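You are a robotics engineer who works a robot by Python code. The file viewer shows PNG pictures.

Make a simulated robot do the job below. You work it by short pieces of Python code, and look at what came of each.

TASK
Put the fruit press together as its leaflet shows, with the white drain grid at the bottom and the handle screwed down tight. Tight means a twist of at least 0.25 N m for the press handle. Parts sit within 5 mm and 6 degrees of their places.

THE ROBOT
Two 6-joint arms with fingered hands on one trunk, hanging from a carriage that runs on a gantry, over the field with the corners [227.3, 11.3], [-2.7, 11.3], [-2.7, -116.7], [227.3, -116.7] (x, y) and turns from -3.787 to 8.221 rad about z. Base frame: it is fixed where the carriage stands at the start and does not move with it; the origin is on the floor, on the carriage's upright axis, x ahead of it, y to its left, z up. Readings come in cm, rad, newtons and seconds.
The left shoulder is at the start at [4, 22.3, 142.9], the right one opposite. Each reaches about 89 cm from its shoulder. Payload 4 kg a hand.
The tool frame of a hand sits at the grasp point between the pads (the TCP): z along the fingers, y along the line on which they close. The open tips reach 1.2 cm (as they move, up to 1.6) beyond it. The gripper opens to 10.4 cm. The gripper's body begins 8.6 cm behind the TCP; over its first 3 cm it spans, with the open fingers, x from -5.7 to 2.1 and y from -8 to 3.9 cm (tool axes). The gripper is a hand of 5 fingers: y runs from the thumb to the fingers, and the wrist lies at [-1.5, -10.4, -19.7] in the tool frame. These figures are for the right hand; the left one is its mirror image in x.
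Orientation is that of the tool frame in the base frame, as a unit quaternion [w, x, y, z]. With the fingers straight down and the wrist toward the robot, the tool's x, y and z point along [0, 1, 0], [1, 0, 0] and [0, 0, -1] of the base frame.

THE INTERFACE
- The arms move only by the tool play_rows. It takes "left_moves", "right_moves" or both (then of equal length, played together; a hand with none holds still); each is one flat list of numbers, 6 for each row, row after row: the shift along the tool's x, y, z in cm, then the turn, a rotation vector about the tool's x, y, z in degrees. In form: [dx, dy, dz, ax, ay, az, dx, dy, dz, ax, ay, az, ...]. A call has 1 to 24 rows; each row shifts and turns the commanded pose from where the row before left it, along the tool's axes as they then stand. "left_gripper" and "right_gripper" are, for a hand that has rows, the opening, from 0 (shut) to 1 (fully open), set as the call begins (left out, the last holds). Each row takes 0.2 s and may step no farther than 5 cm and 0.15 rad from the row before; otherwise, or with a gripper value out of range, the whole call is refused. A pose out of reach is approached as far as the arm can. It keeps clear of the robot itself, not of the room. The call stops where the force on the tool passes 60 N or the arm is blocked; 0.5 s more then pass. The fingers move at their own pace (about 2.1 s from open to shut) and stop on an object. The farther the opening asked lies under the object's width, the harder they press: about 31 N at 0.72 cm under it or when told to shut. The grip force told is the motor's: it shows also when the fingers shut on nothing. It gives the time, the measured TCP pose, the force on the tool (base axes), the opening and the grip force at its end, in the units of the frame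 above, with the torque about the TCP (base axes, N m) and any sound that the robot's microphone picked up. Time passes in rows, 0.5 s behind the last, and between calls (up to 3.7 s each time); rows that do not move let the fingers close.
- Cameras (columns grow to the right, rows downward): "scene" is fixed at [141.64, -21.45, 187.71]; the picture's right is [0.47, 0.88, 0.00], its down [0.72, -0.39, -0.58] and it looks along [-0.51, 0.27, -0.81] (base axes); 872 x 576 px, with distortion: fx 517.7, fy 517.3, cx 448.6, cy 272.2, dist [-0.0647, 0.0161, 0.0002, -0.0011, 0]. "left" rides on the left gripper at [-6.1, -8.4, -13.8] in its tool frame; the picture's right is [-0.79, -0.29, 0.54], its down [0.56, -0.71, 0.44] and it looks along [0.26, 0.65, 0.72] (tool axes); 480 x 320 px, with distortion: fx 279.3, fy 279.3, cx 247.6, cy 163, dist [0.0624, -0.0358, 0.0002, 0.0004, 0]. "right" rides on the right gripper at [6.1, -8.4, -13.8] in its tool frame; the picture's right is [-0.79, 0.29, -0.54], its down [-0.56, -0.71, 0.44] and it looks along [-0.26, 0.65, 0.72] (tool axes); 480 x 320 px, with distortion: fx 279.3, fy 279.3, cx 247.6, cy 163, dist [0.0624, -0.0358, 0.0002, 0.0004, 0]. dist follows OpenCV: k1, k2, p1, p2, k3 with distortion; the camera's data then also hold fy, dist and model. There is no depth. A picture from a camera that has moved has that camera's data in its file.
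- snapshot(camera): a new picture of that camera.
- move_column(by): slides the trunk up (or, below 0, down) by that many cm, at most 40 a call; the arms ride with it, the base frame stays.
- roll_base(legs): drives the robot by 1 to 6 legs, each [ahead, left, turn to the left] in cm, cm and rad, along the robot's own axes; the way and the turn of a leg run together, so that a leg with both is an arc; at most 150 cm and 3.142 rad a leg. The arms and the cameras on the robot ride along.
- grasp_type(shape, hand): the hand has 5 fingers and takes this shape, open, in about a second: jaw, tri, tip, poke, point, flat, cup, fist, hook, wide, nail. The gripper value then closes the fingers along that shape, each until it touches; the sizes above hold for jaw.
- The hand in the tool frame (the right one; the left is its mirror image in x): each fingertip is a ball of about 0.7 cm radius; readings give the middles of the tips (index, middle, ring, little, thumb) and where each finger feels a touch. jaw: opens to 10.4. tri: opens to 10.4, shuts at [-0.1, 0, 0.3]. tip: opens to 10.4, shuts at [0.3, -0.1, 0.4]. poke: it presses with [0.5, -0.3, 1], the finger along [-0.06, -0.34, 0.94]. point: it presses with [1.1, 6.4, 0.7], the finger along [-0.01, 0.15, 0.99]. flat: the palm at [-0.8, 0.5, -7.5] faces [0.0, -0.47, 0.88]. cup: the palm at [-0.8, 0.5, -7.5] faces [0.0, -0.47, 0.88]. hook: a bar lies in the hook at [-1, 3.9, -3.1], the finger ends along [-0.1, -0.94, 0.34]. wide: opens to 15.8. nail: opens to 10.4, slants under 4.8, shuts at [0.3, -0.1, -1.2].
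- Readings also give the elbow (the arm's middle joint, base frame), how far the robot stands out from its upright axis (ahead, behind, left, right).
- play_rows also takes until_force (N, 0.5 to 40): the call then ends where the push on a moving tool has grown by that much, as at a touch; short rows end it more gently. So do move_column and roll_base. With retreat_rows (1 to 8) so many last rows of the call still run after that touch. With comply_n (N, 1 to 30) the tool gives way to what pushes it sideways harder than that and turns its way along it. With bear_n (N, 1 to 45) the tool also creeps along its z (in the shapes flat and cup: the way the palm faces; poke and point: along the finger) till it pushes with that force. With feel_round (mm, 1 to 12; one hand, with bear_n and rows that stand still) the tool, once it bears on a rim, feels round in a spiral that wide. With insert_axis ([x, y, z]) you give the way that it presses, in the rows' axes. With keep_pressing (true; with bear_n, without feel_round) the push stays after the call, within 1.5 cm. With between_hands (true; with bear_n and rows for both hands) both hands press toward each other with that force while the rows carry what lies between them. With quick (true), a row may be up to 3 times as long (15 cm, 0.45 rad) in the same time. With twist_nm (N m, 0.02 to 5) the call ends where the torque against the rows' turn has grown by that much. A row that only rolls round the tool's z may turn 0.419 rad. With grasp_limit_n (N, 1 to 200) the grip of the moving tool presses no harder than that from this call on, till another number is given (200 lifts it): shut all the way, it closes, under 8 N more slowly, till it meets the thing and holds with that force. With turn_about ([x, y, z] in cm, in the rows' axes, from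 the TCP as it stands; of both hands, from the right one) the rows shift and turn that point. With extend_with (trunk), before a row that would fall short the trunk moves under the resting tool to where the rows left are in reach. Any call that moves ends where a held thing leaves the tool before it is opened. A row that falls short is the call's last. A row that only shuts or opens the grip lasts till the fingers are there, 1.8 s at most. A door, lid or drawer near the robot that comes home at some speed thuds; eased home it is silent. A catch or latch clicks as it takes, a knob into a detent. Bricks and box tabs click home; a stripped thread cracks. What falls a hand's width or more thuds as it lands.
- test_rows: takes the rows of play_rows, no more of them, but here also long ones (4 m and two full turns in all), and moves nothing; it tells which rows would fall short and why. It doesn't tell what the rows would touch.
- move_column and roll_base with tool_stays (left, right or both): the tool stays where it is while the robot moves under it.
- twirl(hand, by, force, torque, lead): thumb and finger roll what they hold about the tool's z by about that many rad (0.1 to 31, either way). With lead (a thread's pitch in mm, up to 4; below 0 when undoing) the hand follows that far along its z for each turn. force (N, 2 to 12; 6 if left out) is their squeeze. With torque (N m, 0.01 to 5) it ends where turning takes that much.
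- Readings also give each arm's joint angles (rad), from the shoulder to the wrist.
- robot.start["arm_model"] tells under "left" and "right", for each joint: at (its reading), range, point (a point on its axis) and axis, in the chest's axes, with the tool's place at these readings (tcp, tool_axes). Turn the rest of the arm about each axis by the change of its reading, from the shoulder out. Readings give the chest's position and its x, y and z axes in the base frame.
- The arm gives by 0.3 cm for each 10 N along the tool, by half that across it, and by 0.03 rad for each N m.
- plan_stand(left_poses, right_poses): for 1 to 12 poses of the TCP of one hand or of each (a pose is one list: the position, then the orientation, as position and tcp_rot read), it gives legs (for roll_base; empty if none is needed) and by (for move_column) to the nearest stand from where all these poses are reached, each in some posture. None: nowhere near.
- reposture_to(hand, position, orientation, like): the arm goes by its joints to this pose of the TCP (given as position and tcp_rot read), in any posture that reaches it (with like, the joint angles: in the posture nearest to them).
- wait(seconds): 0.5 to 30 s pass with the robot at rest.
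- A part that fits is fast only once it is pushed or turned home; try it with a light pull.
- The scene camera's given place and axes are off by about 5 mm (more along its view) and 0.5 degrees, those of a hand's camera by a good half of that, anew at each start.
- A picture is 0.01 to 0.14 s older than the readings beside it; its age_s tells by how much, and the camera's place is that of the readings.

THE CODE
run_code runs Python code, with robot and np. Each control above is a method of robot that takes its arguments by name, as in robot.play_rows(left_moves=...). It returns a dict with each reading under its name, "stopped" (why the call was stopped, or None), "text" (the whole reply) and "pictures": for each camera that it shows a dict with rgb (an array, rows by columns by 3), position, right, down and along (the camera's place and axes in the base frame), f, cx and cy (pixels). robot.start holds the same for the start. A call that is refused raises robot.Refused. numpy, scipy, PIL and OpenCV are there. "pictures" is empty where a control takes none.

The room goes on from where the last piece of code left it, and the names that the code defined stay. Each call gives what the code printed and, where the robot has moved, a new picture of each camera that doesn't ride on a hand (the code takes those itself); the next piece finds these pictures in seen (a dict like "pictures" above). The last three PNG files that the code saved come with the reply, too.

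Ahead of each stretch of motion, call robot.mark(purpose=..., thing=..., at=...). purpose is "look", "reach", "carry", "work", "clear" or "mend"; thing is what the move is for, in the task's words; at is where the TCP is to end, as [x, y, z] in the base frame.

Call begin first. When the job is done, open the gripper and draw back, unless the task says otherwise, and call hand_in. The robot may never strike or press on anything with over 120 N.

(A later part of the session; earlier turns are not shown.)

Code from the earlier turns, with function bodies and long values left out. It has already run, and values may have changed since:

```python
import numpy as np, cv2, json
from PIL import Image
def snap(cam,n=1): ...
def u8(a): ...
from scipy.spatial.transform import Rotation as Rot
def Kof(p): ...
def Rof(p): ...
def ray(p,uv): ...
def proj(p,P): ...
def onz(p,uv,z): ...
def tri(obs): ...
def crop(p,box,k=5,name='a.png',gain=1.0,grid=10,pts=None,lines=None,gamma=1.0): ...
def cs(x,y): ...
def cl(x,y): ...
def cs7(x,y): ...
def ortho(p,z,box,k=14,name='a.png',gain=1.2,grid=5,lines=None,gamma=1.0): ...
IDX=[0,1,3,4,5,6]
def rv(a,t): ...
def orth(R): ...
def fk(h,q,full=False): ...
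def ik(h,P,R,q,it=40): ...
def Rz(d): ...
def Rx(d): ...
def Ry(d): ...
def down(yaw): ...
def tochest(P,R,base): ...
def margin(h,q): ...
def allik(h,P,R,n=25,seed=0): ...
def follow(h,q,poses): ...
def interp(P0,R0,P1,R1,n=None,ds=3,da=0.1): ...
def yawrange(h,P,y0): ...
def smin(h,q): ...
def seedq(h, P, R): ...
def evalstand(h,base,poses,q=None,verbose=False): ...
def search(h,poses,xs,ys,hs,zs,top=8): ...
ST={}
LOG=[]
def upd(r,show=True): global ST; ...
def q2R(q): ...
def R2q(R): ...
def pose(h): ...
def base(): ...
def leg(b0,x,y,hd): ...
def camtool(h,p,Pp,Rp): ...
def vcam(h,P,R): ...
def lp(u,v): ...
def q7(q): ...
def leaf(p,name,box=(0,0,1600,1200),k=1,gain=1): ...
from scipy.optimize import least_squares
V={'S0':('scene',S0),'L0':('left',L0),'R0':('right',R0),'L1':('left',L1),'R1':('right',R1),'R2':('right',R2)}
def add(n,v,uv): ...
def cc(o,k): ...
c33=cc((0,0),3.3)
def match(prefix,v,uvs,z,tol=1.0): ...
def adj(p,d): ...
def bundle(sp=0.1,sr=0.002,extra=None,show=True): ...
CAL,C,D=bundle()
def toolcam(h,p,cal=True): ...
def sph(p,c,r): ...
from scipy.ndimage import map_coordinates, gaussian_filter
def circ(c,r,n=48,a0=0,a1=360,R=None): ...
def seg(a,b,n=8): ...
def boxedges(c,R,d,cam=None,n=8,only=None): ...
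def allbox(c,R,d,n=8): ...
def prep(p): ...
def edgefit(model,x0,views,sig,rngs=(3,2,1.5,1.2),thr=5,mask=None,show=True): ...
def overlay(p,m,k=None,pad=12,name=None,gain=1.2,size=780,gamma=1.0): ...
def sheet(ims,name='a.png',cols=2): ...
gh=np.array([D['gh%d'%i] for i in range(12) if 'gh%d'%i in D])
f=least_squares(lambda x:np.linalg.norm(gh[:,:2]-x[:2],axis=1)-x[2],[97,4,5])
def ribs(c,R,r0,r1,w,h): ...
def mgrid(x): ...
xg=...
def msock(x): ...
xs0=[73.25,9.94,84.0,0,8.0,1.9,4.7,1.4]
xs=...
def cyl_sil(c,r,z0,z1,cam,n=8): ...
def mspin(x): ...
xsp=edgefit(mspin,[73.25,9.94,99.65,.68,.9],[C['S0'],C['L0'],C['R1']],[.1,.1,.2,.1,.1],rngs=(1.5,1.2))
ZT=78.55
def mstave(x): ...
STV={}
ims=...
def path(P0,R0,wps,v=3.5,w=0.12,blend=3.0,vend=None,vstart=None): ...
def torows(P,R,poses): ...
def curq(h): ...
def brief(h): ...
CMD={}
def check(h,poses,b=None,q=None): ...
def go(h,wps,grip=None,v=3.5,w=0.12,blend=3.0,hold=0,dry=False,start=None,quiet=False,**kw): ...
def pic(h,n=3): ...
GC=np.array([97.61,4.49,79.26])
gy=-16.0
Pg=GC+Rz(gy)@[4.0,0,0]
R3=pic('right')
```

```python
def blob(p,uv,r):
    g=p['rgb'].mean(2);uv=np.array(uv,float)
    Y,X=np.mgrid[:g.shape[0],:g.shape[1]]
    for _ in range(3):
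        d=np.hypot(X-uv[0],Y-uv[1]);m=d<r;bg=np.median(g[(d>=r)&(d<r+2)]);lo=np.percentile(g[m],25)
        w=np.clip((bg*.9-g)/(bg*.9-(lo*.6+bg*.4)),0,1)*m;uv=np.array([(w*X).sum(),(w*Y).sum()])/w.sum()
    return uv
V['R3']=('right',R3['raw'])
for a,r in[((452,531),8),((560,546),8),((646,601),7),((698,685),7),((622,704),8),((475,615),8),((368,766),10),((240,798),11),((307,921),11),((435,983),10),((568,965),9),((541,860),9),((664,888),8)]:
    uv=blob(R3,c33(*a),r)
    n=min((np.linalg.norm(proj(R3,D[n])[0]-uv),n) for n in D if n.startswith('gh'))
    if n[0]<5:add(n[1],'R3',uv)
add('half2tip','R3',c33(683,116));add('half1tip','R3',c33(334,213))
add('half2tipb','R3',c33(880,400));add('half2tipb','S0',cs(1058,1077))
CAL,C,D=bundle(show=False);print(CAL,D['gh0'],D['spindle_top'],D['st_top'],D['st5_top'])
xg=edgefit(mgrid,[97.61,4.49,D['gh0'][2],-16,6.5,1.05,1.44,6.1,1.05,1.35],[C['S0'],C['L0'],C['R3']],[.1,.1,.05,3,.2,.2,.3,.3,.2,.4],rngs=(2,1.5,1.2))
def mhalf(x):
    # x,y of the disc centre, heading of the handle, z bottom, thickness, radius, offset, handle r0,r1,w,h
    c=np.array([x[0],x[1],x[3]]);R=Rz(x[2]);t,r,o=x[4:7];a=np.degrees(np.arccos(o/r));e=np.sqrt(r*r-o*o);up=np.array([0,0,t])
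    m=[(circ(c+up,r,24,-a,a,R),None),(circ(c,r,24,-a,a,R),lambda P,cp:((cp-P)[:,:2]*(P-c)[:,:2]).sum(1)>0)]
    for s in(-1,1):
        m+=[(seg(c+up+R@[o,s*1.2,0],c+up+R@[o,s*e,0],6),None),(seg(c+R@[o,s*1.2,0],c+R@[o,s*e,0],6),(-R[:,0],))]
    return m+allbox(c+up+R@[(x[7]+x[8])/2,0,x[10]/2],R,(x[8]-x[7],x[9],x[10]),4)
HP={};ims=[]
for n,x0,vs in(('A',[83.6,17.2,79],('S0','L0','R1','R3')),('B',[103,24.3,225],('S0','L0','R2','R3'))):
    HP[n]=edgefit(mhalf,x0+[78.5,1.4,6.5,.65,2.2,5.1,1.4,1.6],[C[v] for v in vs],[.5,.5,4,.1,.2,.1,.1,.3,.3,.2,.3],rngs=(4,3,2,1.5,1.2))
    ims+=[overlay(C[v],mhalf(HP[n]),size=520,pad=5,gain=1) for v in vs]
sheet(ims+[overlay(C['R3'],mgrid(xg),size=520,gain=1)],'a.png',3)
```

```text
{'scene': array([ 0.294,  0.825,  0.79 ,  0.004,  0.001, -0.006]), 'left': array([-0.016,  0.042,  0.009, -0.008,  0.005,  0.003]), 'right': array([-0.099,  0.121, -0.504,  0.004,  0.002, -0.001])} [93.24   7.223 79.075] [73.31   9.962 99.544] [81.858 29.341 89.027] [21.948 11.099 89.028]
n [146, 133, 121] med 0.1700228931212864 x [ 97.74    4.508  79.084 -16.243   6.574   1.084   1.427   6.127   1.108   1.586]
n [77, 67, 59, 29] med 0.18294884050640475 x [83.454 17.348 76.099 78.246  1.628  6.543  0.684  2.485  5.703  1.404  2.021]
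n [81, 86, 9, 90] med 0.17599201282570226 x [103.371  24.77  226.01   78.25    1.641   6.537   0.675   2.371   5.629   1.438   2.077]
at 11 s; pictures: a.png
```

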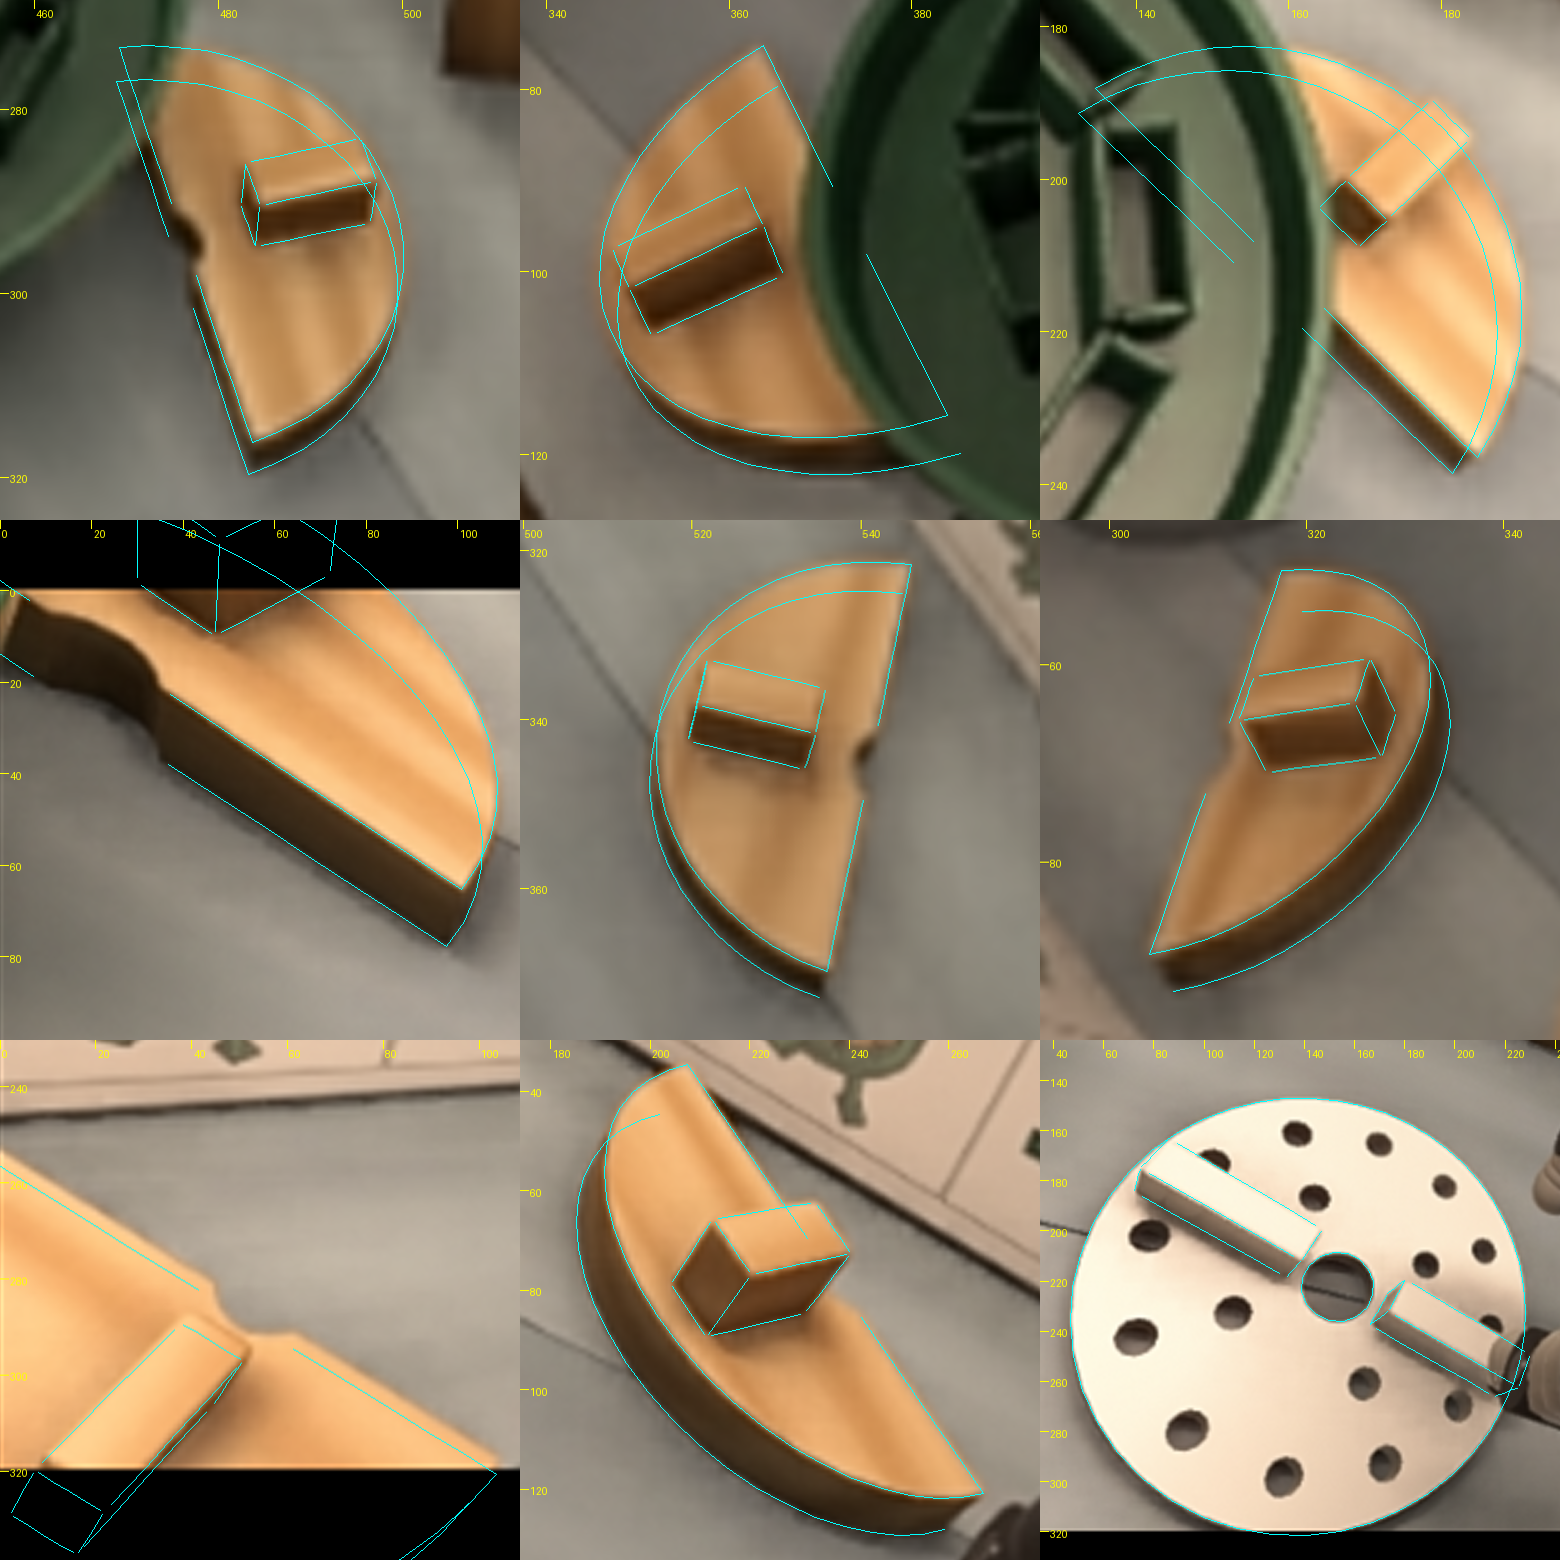

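```python
def tool_from_cam(h,p):
    q=toolcam(h,p);R=Rof(p).T@Rof(q);return p['position']-R@q['position'],R
Pt,Rt=tool_from_cam('right',C['R3']);print(Pt,Rt[:,2],np.degrees(np.arctan2(Rt[1,1],Rt[0,1])))
CMD['right']=(Pt,Rt)
GC=xg[:3].copy();gy=xg[3]
Pg=GC+Rz(gy)@[4.0,0.05,0]
go('right',[(Pg+[0,0,1.7],down(90+gy))],v=2.5)
r=go('right',[(Pg+[0,0,0.95],down(90+gy))],v=0.25,until_force=2)
print(r['text'])
```

```text
[101.455   3.412  86.456] [ 0. -0. -1.] 74.08334950043145
right t 11.9 P [101.63   3.34  80.54] yaw 74.0 z-axis [-0.002 -0.002 -1.   ] F [0.1, -0.5, 0.2] T [0.0, 0.01, -0.04] w 3.28 g 0.2 stopped: None
    right joints allow a turn about the tool's z of: [1.396, -0.524]
right t 13.5 P [101.6    3.4   80.25] yaw 74.0 z-axis [-0.    -0.002 -1.   ] F [-0.7, 0.8, 0.2] T [0.02, 0.0, 0.0] w 3.36 g 0.0 stopped: stopped in row 5 (right hand): the force on the tool changed by as much as was asked; the commanded pose now lies on the row's line, as far along as the tool got
    right_touch: [[1.17, 2.45, 1.19], -, -, -, -]
    right joints allow a turn about the tool's z of: [1.396, -0.349]
    stopped in row 5 (right hand): the force on the tool changed by as much as was asked; the commanded pose now lies on the row's line, as far along as the tool got
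time_s: 13.5
left_position: [7.05, 3.66, 120.13]
left_tcp_rot: [0.0, -0.003, 1.0, 0.0]
left_contact_force: [0.4, -0.1, 0.2]
left_torque: [0.01, 0.01, 0.01]
left_width: 10.36
left_gripper_force: 0.0
left_shape: jaw
left_fingertips: [[-1.05, 5.76, 0.29], [0.96, 5.99, 0.47], [3.1, 5.87, -0.02], [5.47, 5.51, -1.77], [-0.03, -5.87, 0.2]]
left_joint angles: [0.316, 0.679, 0.0, 2.203, 0.648, -1.744, 0.386]
left_elbow: [1.76, -30.26, 118.22]
right_position: [101.6, 3.4, 80.25]
right_tcp_rot: [0.0, 0.139, 0.99, -0.001]
right_contact_force: [-0.7, 0.8, 0.2]
right_torque: [0.02, 0.0, 0.0]
right_width: 3.36
right_gripper_force: 0.0
right_shape: tri
right_fingertips: [[0.78, 2.41, 0.44], [-0.99, 2.4, 0.41], [-2.66, -0.75, -5.53], [-4.18, -1.02, -6.11], [0.01, -2.5, 0.25]]
right_touch: [[1.17, 2.45, 1.19], -, -, -, -]
right_joint angles: [0.244, 0.487, 0.0, 0.867, 0.564, -0.548, -0.082]
right_elbow: [83.78, -30.97, 114.33]
right joints allow a turn about the tool's z of: [1.396, -0.349]
trunk travel left (down, up): [-68.2, 11.8]
robot x, y, heading: [45.29, -45.16, 1.579]
stands out: [56.7, 9.4, 51.7, 62.8]
chest position: [45.75, -45.28, 142.91]
chest axes: [[-0.0066, 1.0, 0.0], [-1.0, -0.0066, -0.0001], [-0.0001, 0.0, 1.0]]
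stopped in row 5 (right hand): the force on the tool changed by as much as was asked; the commanded pose now lies on the row's line, as far along as the tool got
at 14 s; pictures: scene
```

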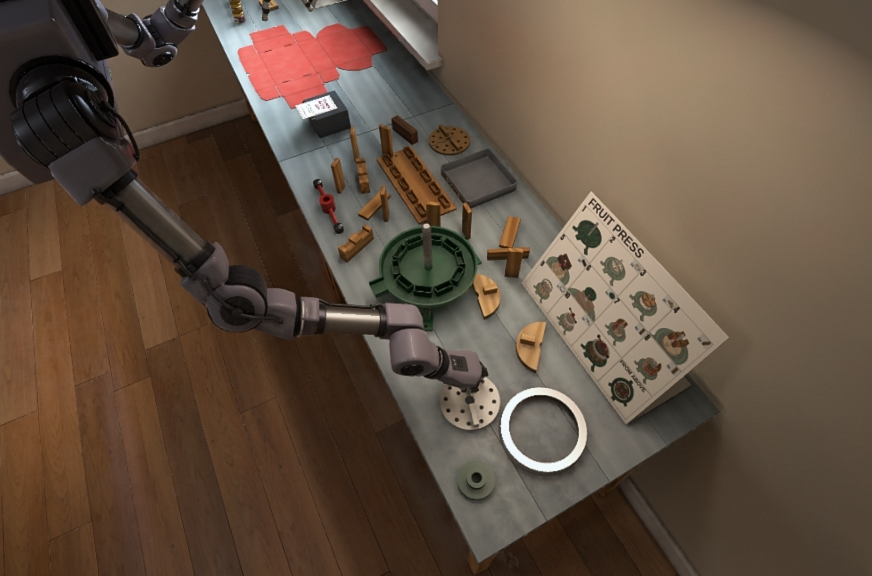

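```python
R4=pic('right');S1=pic('scene',4)
crop(R4,(0,0,480,320),3.3,'a.png',1.0,grid=20)
crop(S1,(380,280,600,480),7,'b.png',1.0)
print(LOG[-2])
```

```text
time_s: 11.9
left_position: [7.05, 3.67, 120.14]
left_tcp_rot: [0.0, -0.003, 1.0, 0.0]
left_contact_force: [-0.4, -0.4, -0.7]
left_torque: [-0.01, 0.02, 0.0]
left_width: 10.36
left_gripper_force: 0.0
left_shape: jaw
left_fingertips: [[-1.05, 5.76, 0.29], [0.96, 5.99, 0.47], [3.1, 5.87, -0.02], [5.47, 5.51, -1.77], [-0.03, -5.87, 0.2]]
left_joint angles: [0.316, 0.679, 0.0, 2.203, 0.648, -1.744, 0.386]
left_elbow: [1.78, -30.46, 118.24]
right_position: [101.63, 3.34, 80.54]
right_tcp_rot: [-0.001, 0.139, 0.99, -0.001]
right_contact_force: [0.1, -0.5, 0.2]
right_torque: [0.0, 0.01, -0.04]
right_width: 3.28
right_gripper_force: 0.2
right_shape: tri
right_fingertips: [[0.79, 2.28, 0.4], [-0.92, 2.26, 0.42], [-2.66, -0.75, -5.53], [-4.18, -1.02, -6.11], [0.01, -2.5, 0.25]]
right_joint angles: [0.23, 0.492, 0.0, 0.897, 0.555, -0.565, -0.063]
right_elbow: [84.2, -31.17, 114.09]
right joints allow a turn about the tool's z of: [1.396, -0.524]
trunk travel left (down, up): [-68.2, 11.8]
robot x, y, heading: [45.29, -45.16, 1.579]
stands out: [56.7, 9.4, 51.7, 62.8]
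chest position: [45.74, -45.27, 142.91]
chest axes: [[-0.0066, 1.0, 0.0001], [-1.0, -0.0066, 0.0], [0.0, -0.0001, 1.0]]
at 14 s; pictures: a.png, b.png
```

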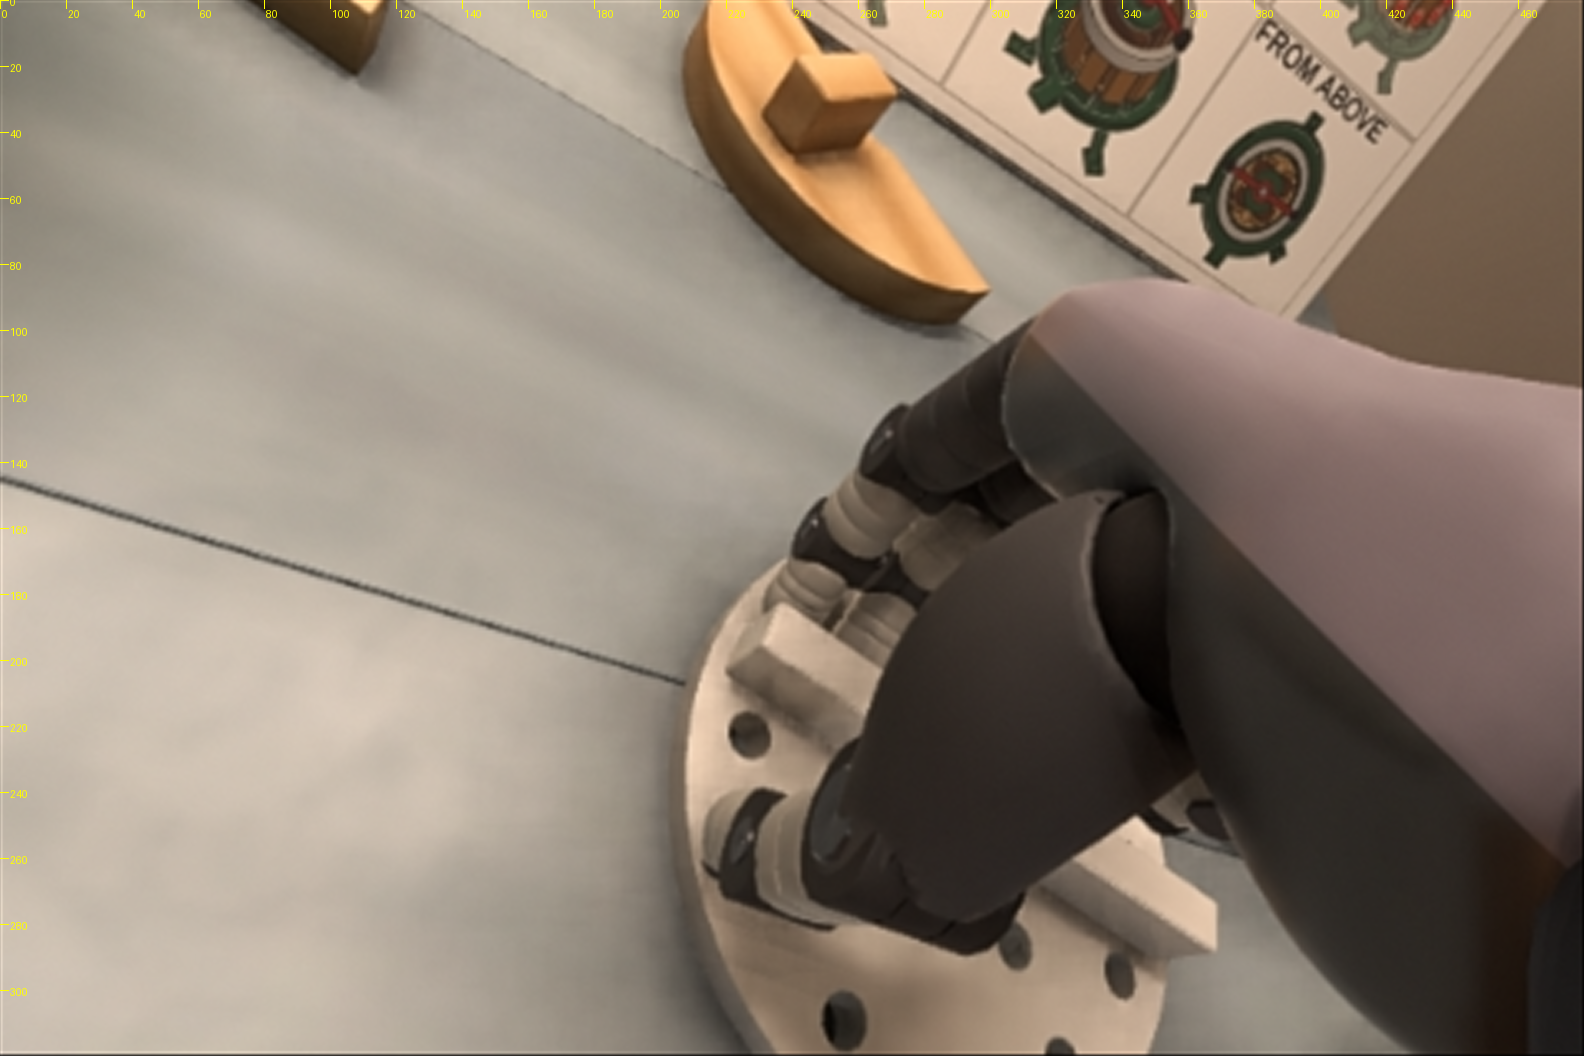

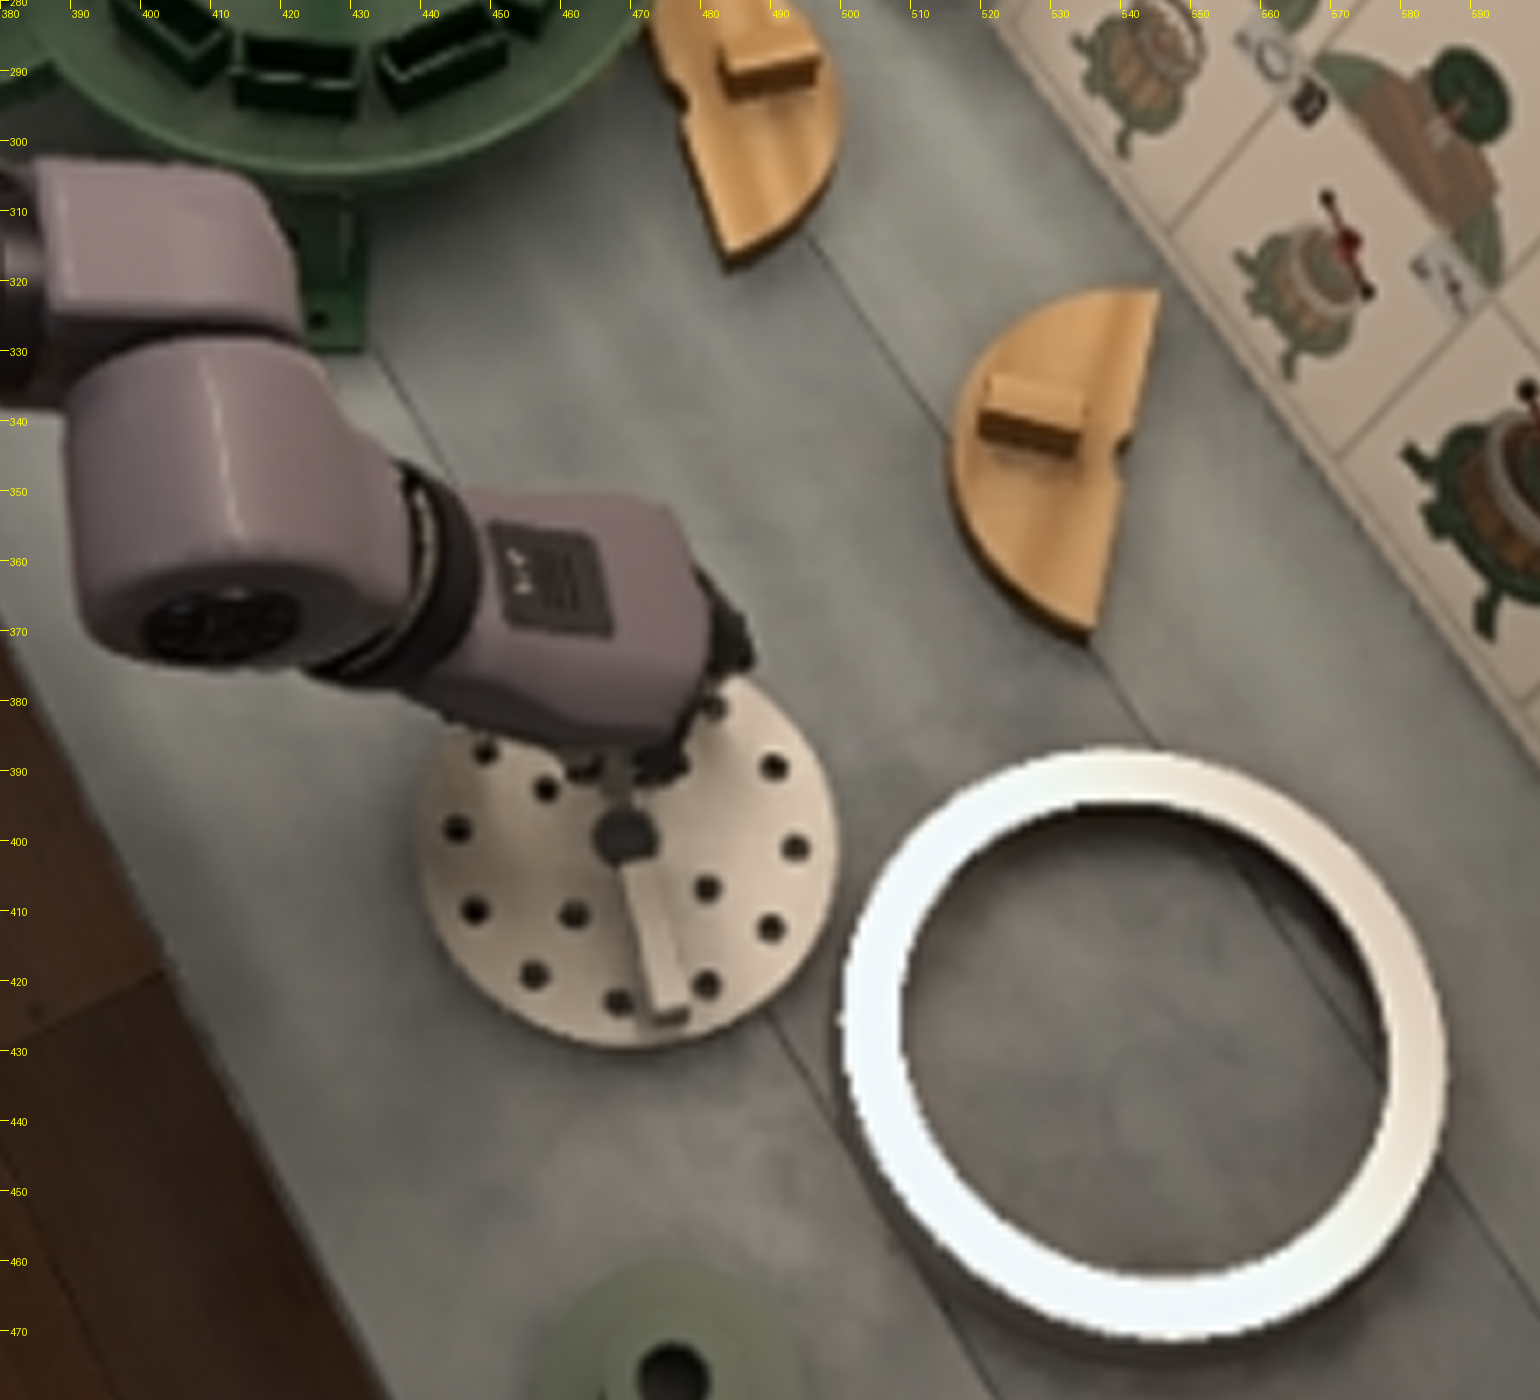

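```python
def mgrid2(x):return mgrid(np.r_[x[:4],xg[4:]])
def holes(x):
    c=np.array(x[:3]);R=Rz(x[3])
    return np.array([c+R@Rz(15+30*k)@[5.26,0,0] for k in range(12)]+[c+R@Rz(a)@[3.0,0,0] for a in(45,135,225,315)])
def mgrid3(x):return mgrid2(x)+[(circ(h,0.36,8),None) for h in holes(x)]
print([np.round(Rz(-xg[3])@(D['gh%d'%i]-xg[:3]),2) for i in range(12,16)])
c0=onz(S1,(380+626/7,280+836/7),79.08);print(c0)
xg2=edgefit(mgrid3,[*c0,-16],[S1],[.3,.3,.01,3],rngs=(2,1.5,1.2))
sheet([overlay(S1,mgrid3(xg2)),overlay(R4,mgrid3(xg2),gain=1)])
Pg=xg2[:3]+Rz(xg2[3])@[4.0,0.05,0];R=down(90+xg2[3]);P0=pose('right')[0]
ps=go('right',[(P0+[0,0,3.5],R),(Pg+[0,0,4.7],R),(Pg+[0,0,1.3],R)],dry=True,blend=1.5)
```

```text
[array([-2.12,  2.09, -0.01]), array([ 2.09,  2.11, -0.01]), array([ 2.11, -2.1 , -0.01]), array([-2.1 , -2.12, -0.01])]
[106.345   3.348  79.08 ]
n [229] med 0.1879224597453616 x [106.408   3.317  79.081 -16.522]
rows 6 ok False (np.float64(0.68), np.float64(0.13), array([ 0.342,  0.63 ,  0.72 ,  0.85 , -0.586, -0.339]))
at 14 s; pictures: a.png
```

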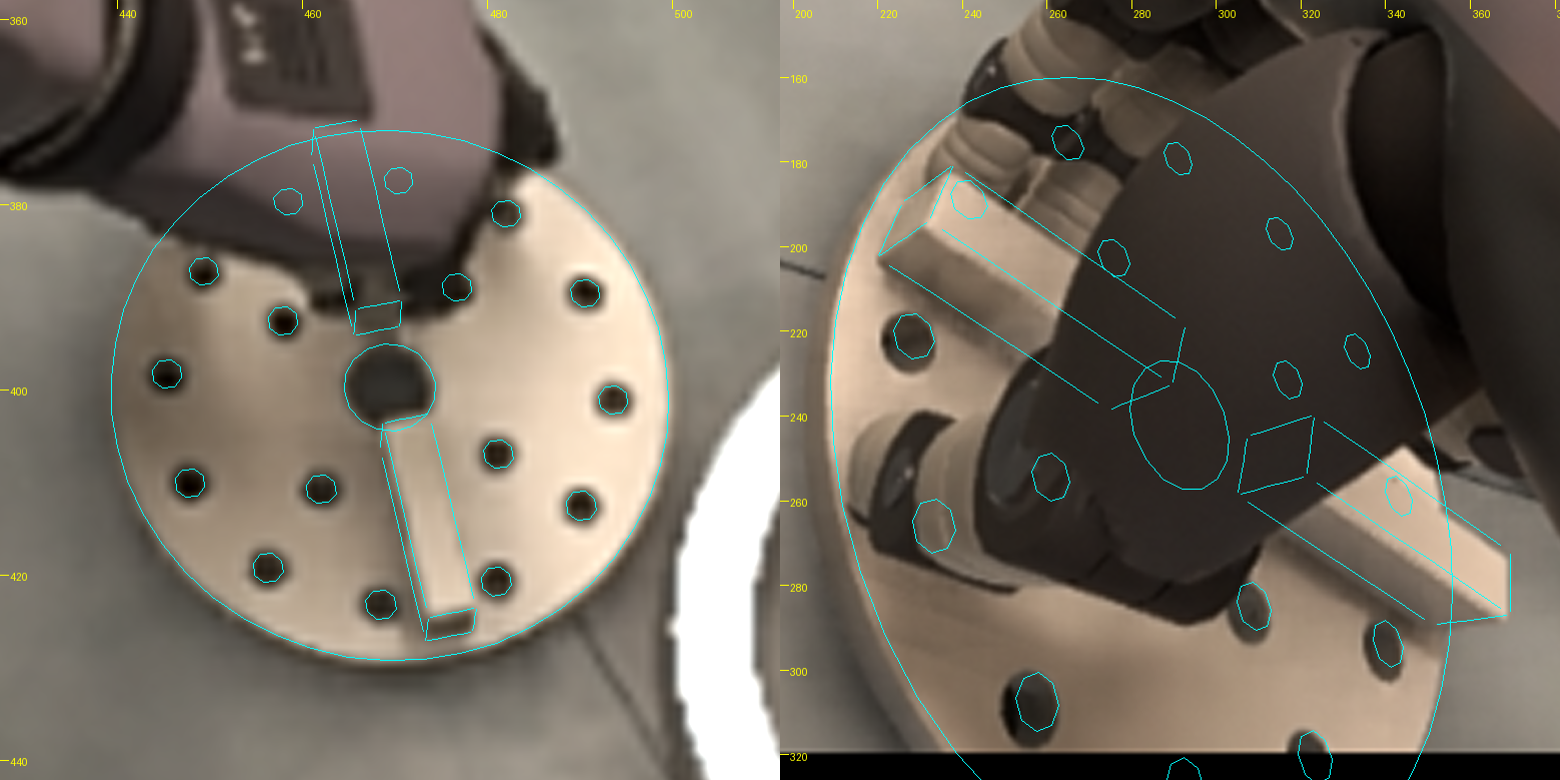

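```python
PC=np.array([73.33,9.97,84.15])
gp=[(Pg+[0,0,4],R),(Pg+[0,0,1.2],R),(Pg+[-8,2,23],R),((77.3,10,102.5),down(90)),((77.3,10,86),down(90))]
print(search('right',gp,(48,51,54.4),(-46.4,-43,-40),(85,90.4,95),(142.9,),10))
```

```text
[(np.float64(0.4), 48, -40, 90.4, 142.9), (np.float64(0.39), 54.4, -46.4, 95, 142.9), (np.float64(0.38), 54.4, -43, 95, 142.9), (np.float64(0.38), 51, -40, 90.4, 142.9), (np.float64(0.38), 51, -43, 90.4, 142.9), (np.float64(0.37), 51, -46.4, 95, 142.9), (np.float64(0.35), 48, -40, 85, 142.9), (np.float64(0.33), 51, -43, 95, 142.9), (np.float64(0.33), 51, -46.4, 90.4, 142.9), (np.float64(0.32), 48, -43, 90.4, 142.9)]
at 14 s; pictures: none, as the robot has not moved
```

```python
def roll(x,y,hd=None,**kw):
    b=base();hd=b[2] if hd is None else hd
    r=upd(robot.roll_base(legs=[leg(b,x,y,hd)],**kw),False);CMD.clear()
    print('base',np.round(base(),2),r['stopped'],[l for l in r['text'].split('\n') if l.startswith(('cut','sound','heard'))]);return r
robot.mark(purpose='mend',thing='white drain grid',at=(Pg+[0,0,1.25]).tolist())
P0,R0_=pose('right')
go('right',[(P0+[0,0,4],R0_)])
roll(52,-42.5)
go('right',[(Pg+[0,0,4],R)])
R5=pic('right')
xg3=edgefit(mgrid3,xg2,[R5],[.3,.3,.2,3],rngs=(4,3,2,1.5))
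overlay(R5,mgrid3(xg3),gain=1,name='a.png')
print(tool_from_cam('right',R5)[0])
```

```text
right t 14.4 P [101.46   3.3   84.19] yaw 74.0 z-axis [-0.001 -0.004 -1.   ] F [0.4, 0.1, 0.2] T [0.02, -0.01, 0.03] w 3.36 g 0.1 stopped: None
    right joints allow a turn about the tool's z of: [1.571, -0.698]
base [ 51.9  -42.48  90.38 142.97] None []
right t 16.5 P [110.16   2.19  83.07] yaw 73.4 z-axis [-0.002  0.    -1.   ] F [-0.1, -0.1, 0.0] T [0.02, 0.0, -0.02] w 3.36 g 0.0 stopped: None
    right joints allow a turn about the tool's z of: [1.745, -0.698]
n [186] med 0.2864991089722719 x [106.348   3.313  78.883 -18.201]
[110.223   2.222  83.062]
at 16 s; pictures: scene, a.png
```

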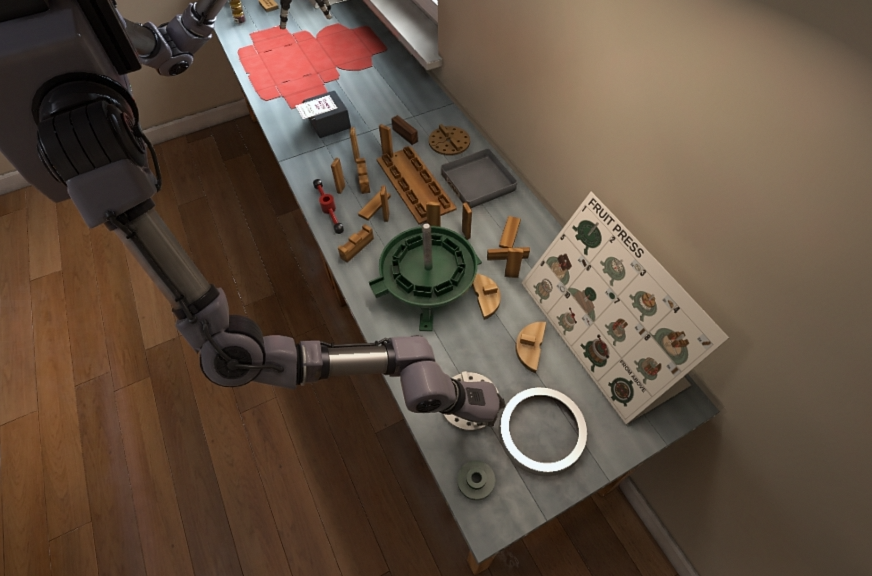

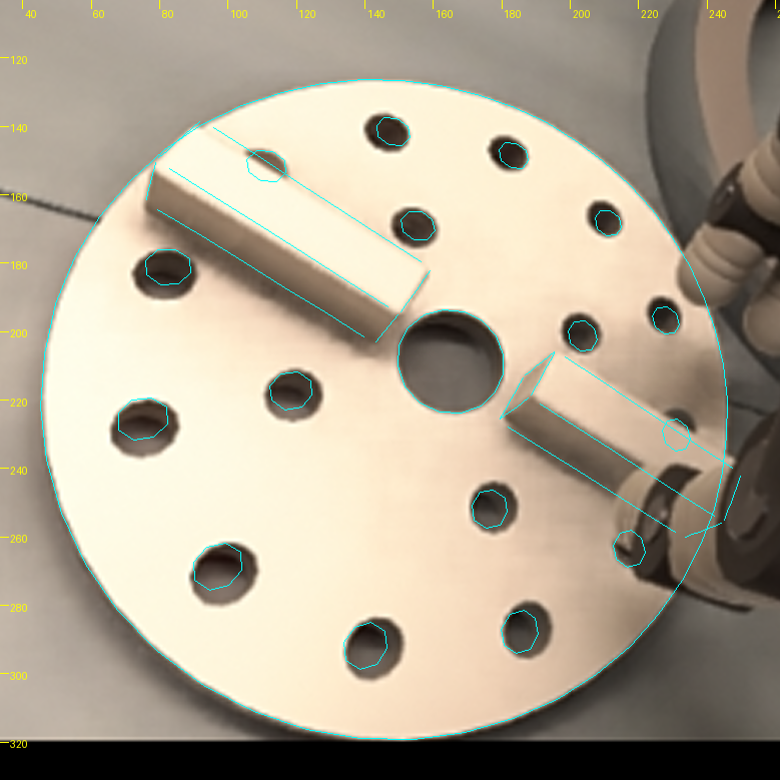

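```python
def mgrid3(x):return mgrid2(x)+[(circ(h,0.47,8),None) for h in holes(x)]
xg3=edgefit(mgrid3,xg2,[R5],[.3,.3,.2,3],rngs=(4,3,2,1.5))
Pg=np.r_[xg3[:2],79.08]+Rz(xg3[3])@[4.0,0.05,0];R=down(90+xg3[3])
robot.mark(purpose='reach',thing='white drain grid',at=(Pg+[0,0,1.25]).tolist())
go('right',[(Pg+[0,0,1.27],R)],v=1.5)
R6=pic('right')
xg4=edgefit(mgrid3,xg3,[R6],[.3,.3,.2,3],rngs=(4,3,2,1.5))
if np.linalg.norm(xg4[:2]-xg3[:2])<0.4:
    go('right',[],grip=0,hold=4)
    print(ST['right_fingertips'])
    R7=pic('right')
    xg5=edgefit(mgrid3,xg4,[R7],[.3,.3,.2,3],rngs=(4,3,2,1.5))
    sheet([overlay(R6,mgrid3(xg4),gain=1),overlay(R7,mgrid3(xg5),gain=1)])
```

```text
n [236] med 0.2528332533319862 x [106.354   3.311  78.882 -16.656]
right t 17.3 P [110.16   2.01  80.46] yaw 73.4 z-axis [-0.002 -0.002 -1.   ] F [-0.4, -0.6, 0.5] T [-0.02, -0.01, -0.02] w 3.36 g 0.1 stopped: None
    right joints allow a turn about the tool's z of: [1.571, -0.524]
n [228] med 0.2652961983399606 x [106.289   3.168  78.96  -16.671]
right t 19.4 P [110.14   2.    80.42] yaw 73.4 z-axis [ 0.  0. -1.] F [-0.5, 0.0, -0.4] T [0.07, -0.03, 0.0] w 0.39 g 30.5 stopped: None
    left_mean force: [0.12, 0.12, 0.12]
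    right_mean force: [-0.05, 0.09, 0.24]
    right_touch: [[0.57, 0.39, 0.33], [-1.0, 0.37, 0.39], -, -, [0.05, -0.86, 0.17]]
    right joints allow a turn about the tool's z of: [1.571, -0.524]
[[0.6, 0.83, 0.41], [-1.02, 0.76, 0.39], [-2.55, -0.71, -6.3], [-4.18, -1.02, -6.63], [0.02, -1.23, 0.27]]
n [232] med 0.2608209568038591 x [106.36    3.219  78.914 -16.951]
at 19 s; pictures: scene, a.png
```

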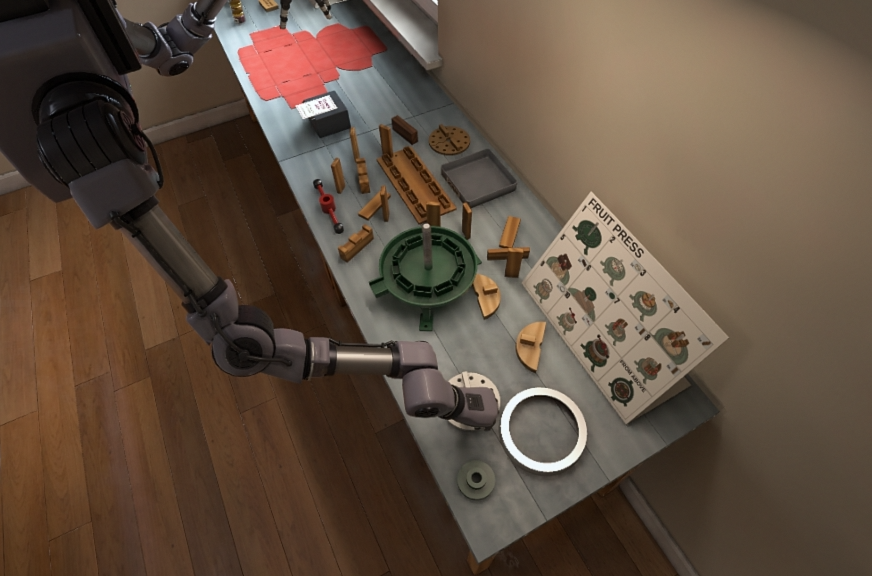

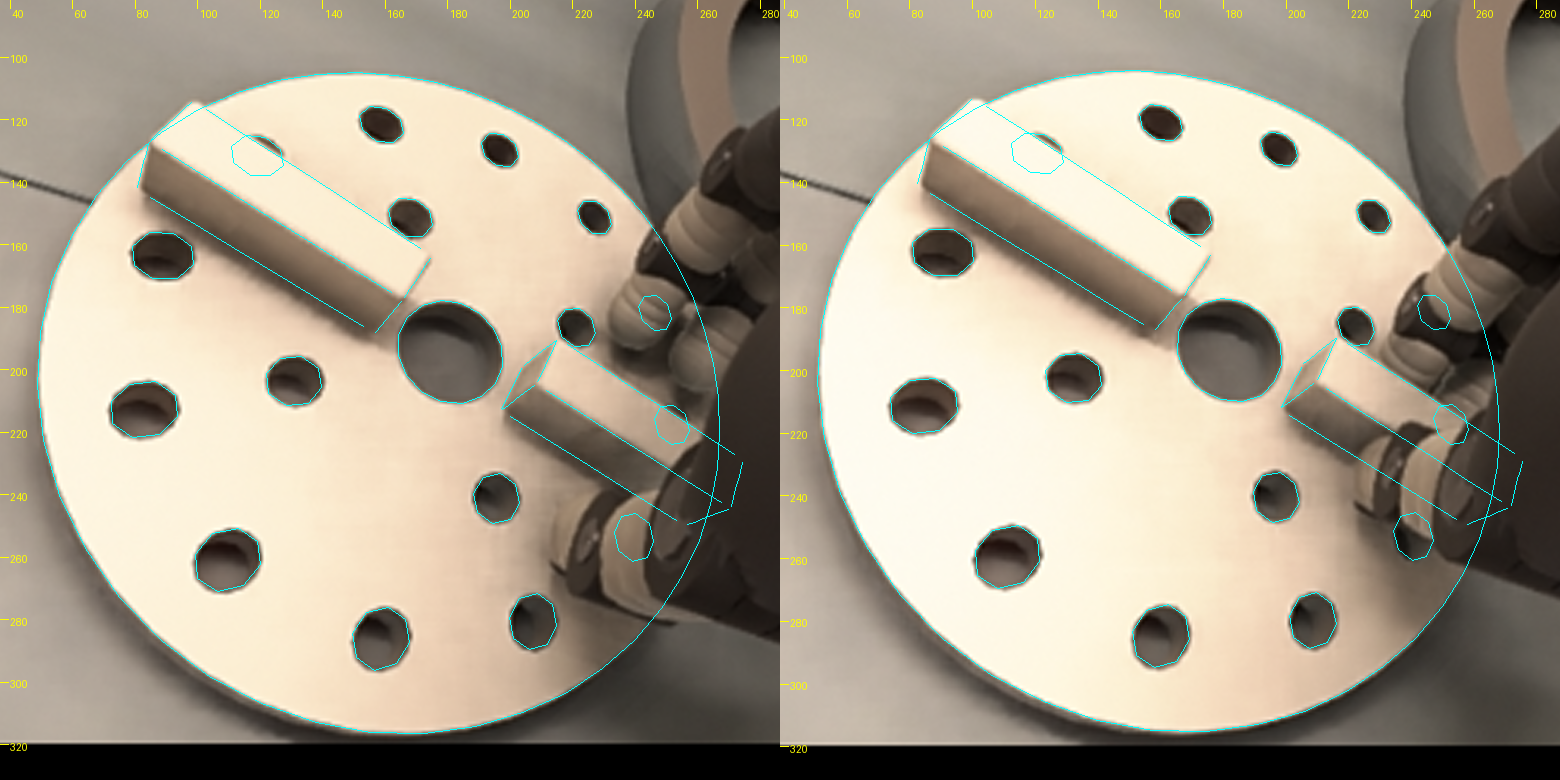

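```python
xs=edgefit(msock,xs,[C['S0'],C['L0'],C['R1']],[.1,.1,.3,2,.2,.2,.2,.2],rngs=(1.5,1.2,1.2,1))
xsp=edgefit(mspin,xsp,[C['S0'],C['L0'],C['R1']],[.1,.1,.2,.1,.1],rngs=(1.5,1.2))
def xform(m,P,R):
    o=[]
    for l,nn in m:
        if nn is None:n2=None
        elif callable(nn):n2=(lambda Q,cp,nn=nn:nn((Q-P)@R,(cp-P)@R))
        else:n2=tuple(R@a for a in nn)
        o.append((l@R.T+P,n2))
    return o
def posefit(m,P,R,views,sp=.3,sr=.03,**kw):
    sig=np.r_[np.ones(3)*sp,np.ones(3)*sr]
    f=lambda x:xform(m,P+x[:3],Rot.from_rotvec(x[3:]).as_matrix()@R)
    x=edgefit(f,np.zeros(6),views,sig,**kw)
    return P+x[:3],Rot.from_rotvec(x[3:]).as_matrix()@R
def rel(Pa,Ra,Pb,Rb):return Ra.T@(Pb-Pa),Ra.T@Rb
def comp(Pa,Ra,Pb,Rb):return Pa+Ra@Pb,Ra@Rb
def toolfor(Po,Ro,G):
    R=Ro@G[1].T;return Po-R@G[0],R
def ypr(R):return Rot.from_matrix(R).as_euler('ZYX',degrees=True)
MG=mgrid3(np.zeros(4))
Po,Ro=posefit(MG,xg5[:3],Rz(xg5[3]),[R7])
G=rel(*tool_from_cam('right',R7),Po,Ro);print(G[0],ypr(Ro), G[0]+G[1]@[4,0,0])
PC=np.array([(xs[0]+xsp[0])/2,(xs[1]+xsp[1])/2,xs[2]]);print(PC)
G0=rel(*tool_from_cam('right',R7),xg5[:3],Rz(xg5[3]))
Pt,Rt=toolfor(np.r_[PC[:2],xsp[2]+0.8+1.6],np.eye(3),G0);print(Pt,ypr(Rt))
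robot.mark(purpose='carry',thing='white drain grid',at=[77.3,10,86.3])
P0,R0_=CMD['right']
go('right',[(P0+[0,0,8],R0_),(Pt+[17,-3,1.5],down(83)),(Pt+[2,0,1],Rt),(Pt,Rt)],v=3.5,blend=4)
R8=pic('right');S2=pic('scene',4)
Po,Ro=posefit(MG,*comp(*tool_from_cam('right',R8),*G),[R8])
G=rel(*tool_from_cam('right',R8),Po,Ro);print(G[0],Po,ypr(Ro))
crop(R8,(0,0,480,320),3.3,'a.png',1.0,grid=20,lines=[l for l,_ in msock(xs)+xform(MG,Po,Ro)]+[circ(xsp[:3],.75)])
overlay(S2,xform(MG,Po,Ro)+[(circ(xsp[:3],.75),None)],name='b.png',pad=40,gain=1)
```

```text
n [290, 189, 287] med 0.24810723209262422 x [73.383  9.971 84.119 -0.059  7.877  1.755  4.167  1.802]
n [31, 29, 32] med 0.20612979099651582 x [73.337 10.001 99.596  0.756  0.977]
n [222] med 0.29156431204701544 x [-0.003  0.     0.007 -0.003 -0.004 -0.002]
[3.958 0.036 1.363] [-17.08   -0.249  -0.088] [-0.042 -0.001  1.335]
[73.36   9.986 84.119]
[ 77.318   9.978 103.356] [-179.602   -0.141 -179.994]
right t 23.1 P [ 77.21   9.84 103.12] yaw 90.2 z-axis [ 0.  0. -1.] F [0.5, 0.5, -1.3] T [-0.01, -0.07, 0.02] w 0.37 g 30.8 stopped: None
    right_touch: [[0.59, 0.39, 0.39], [-1.01, 0.35, 0.31], -, -, [-0.01, -0.77, 0.21]]
    right joints allow a turn about the tool's z of: [0.349, -1.571]
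n [234] med 0.24880355485024538 x [ 0.062  0.076 -0.293 -0.027 -0.063 -0.023]
[3.895 0.111 1.656] [ 73.381   9.843 101.468] [-1.475 -3.949 -1.464]
at 23 s; pictures: scene, a.png, b.png
```

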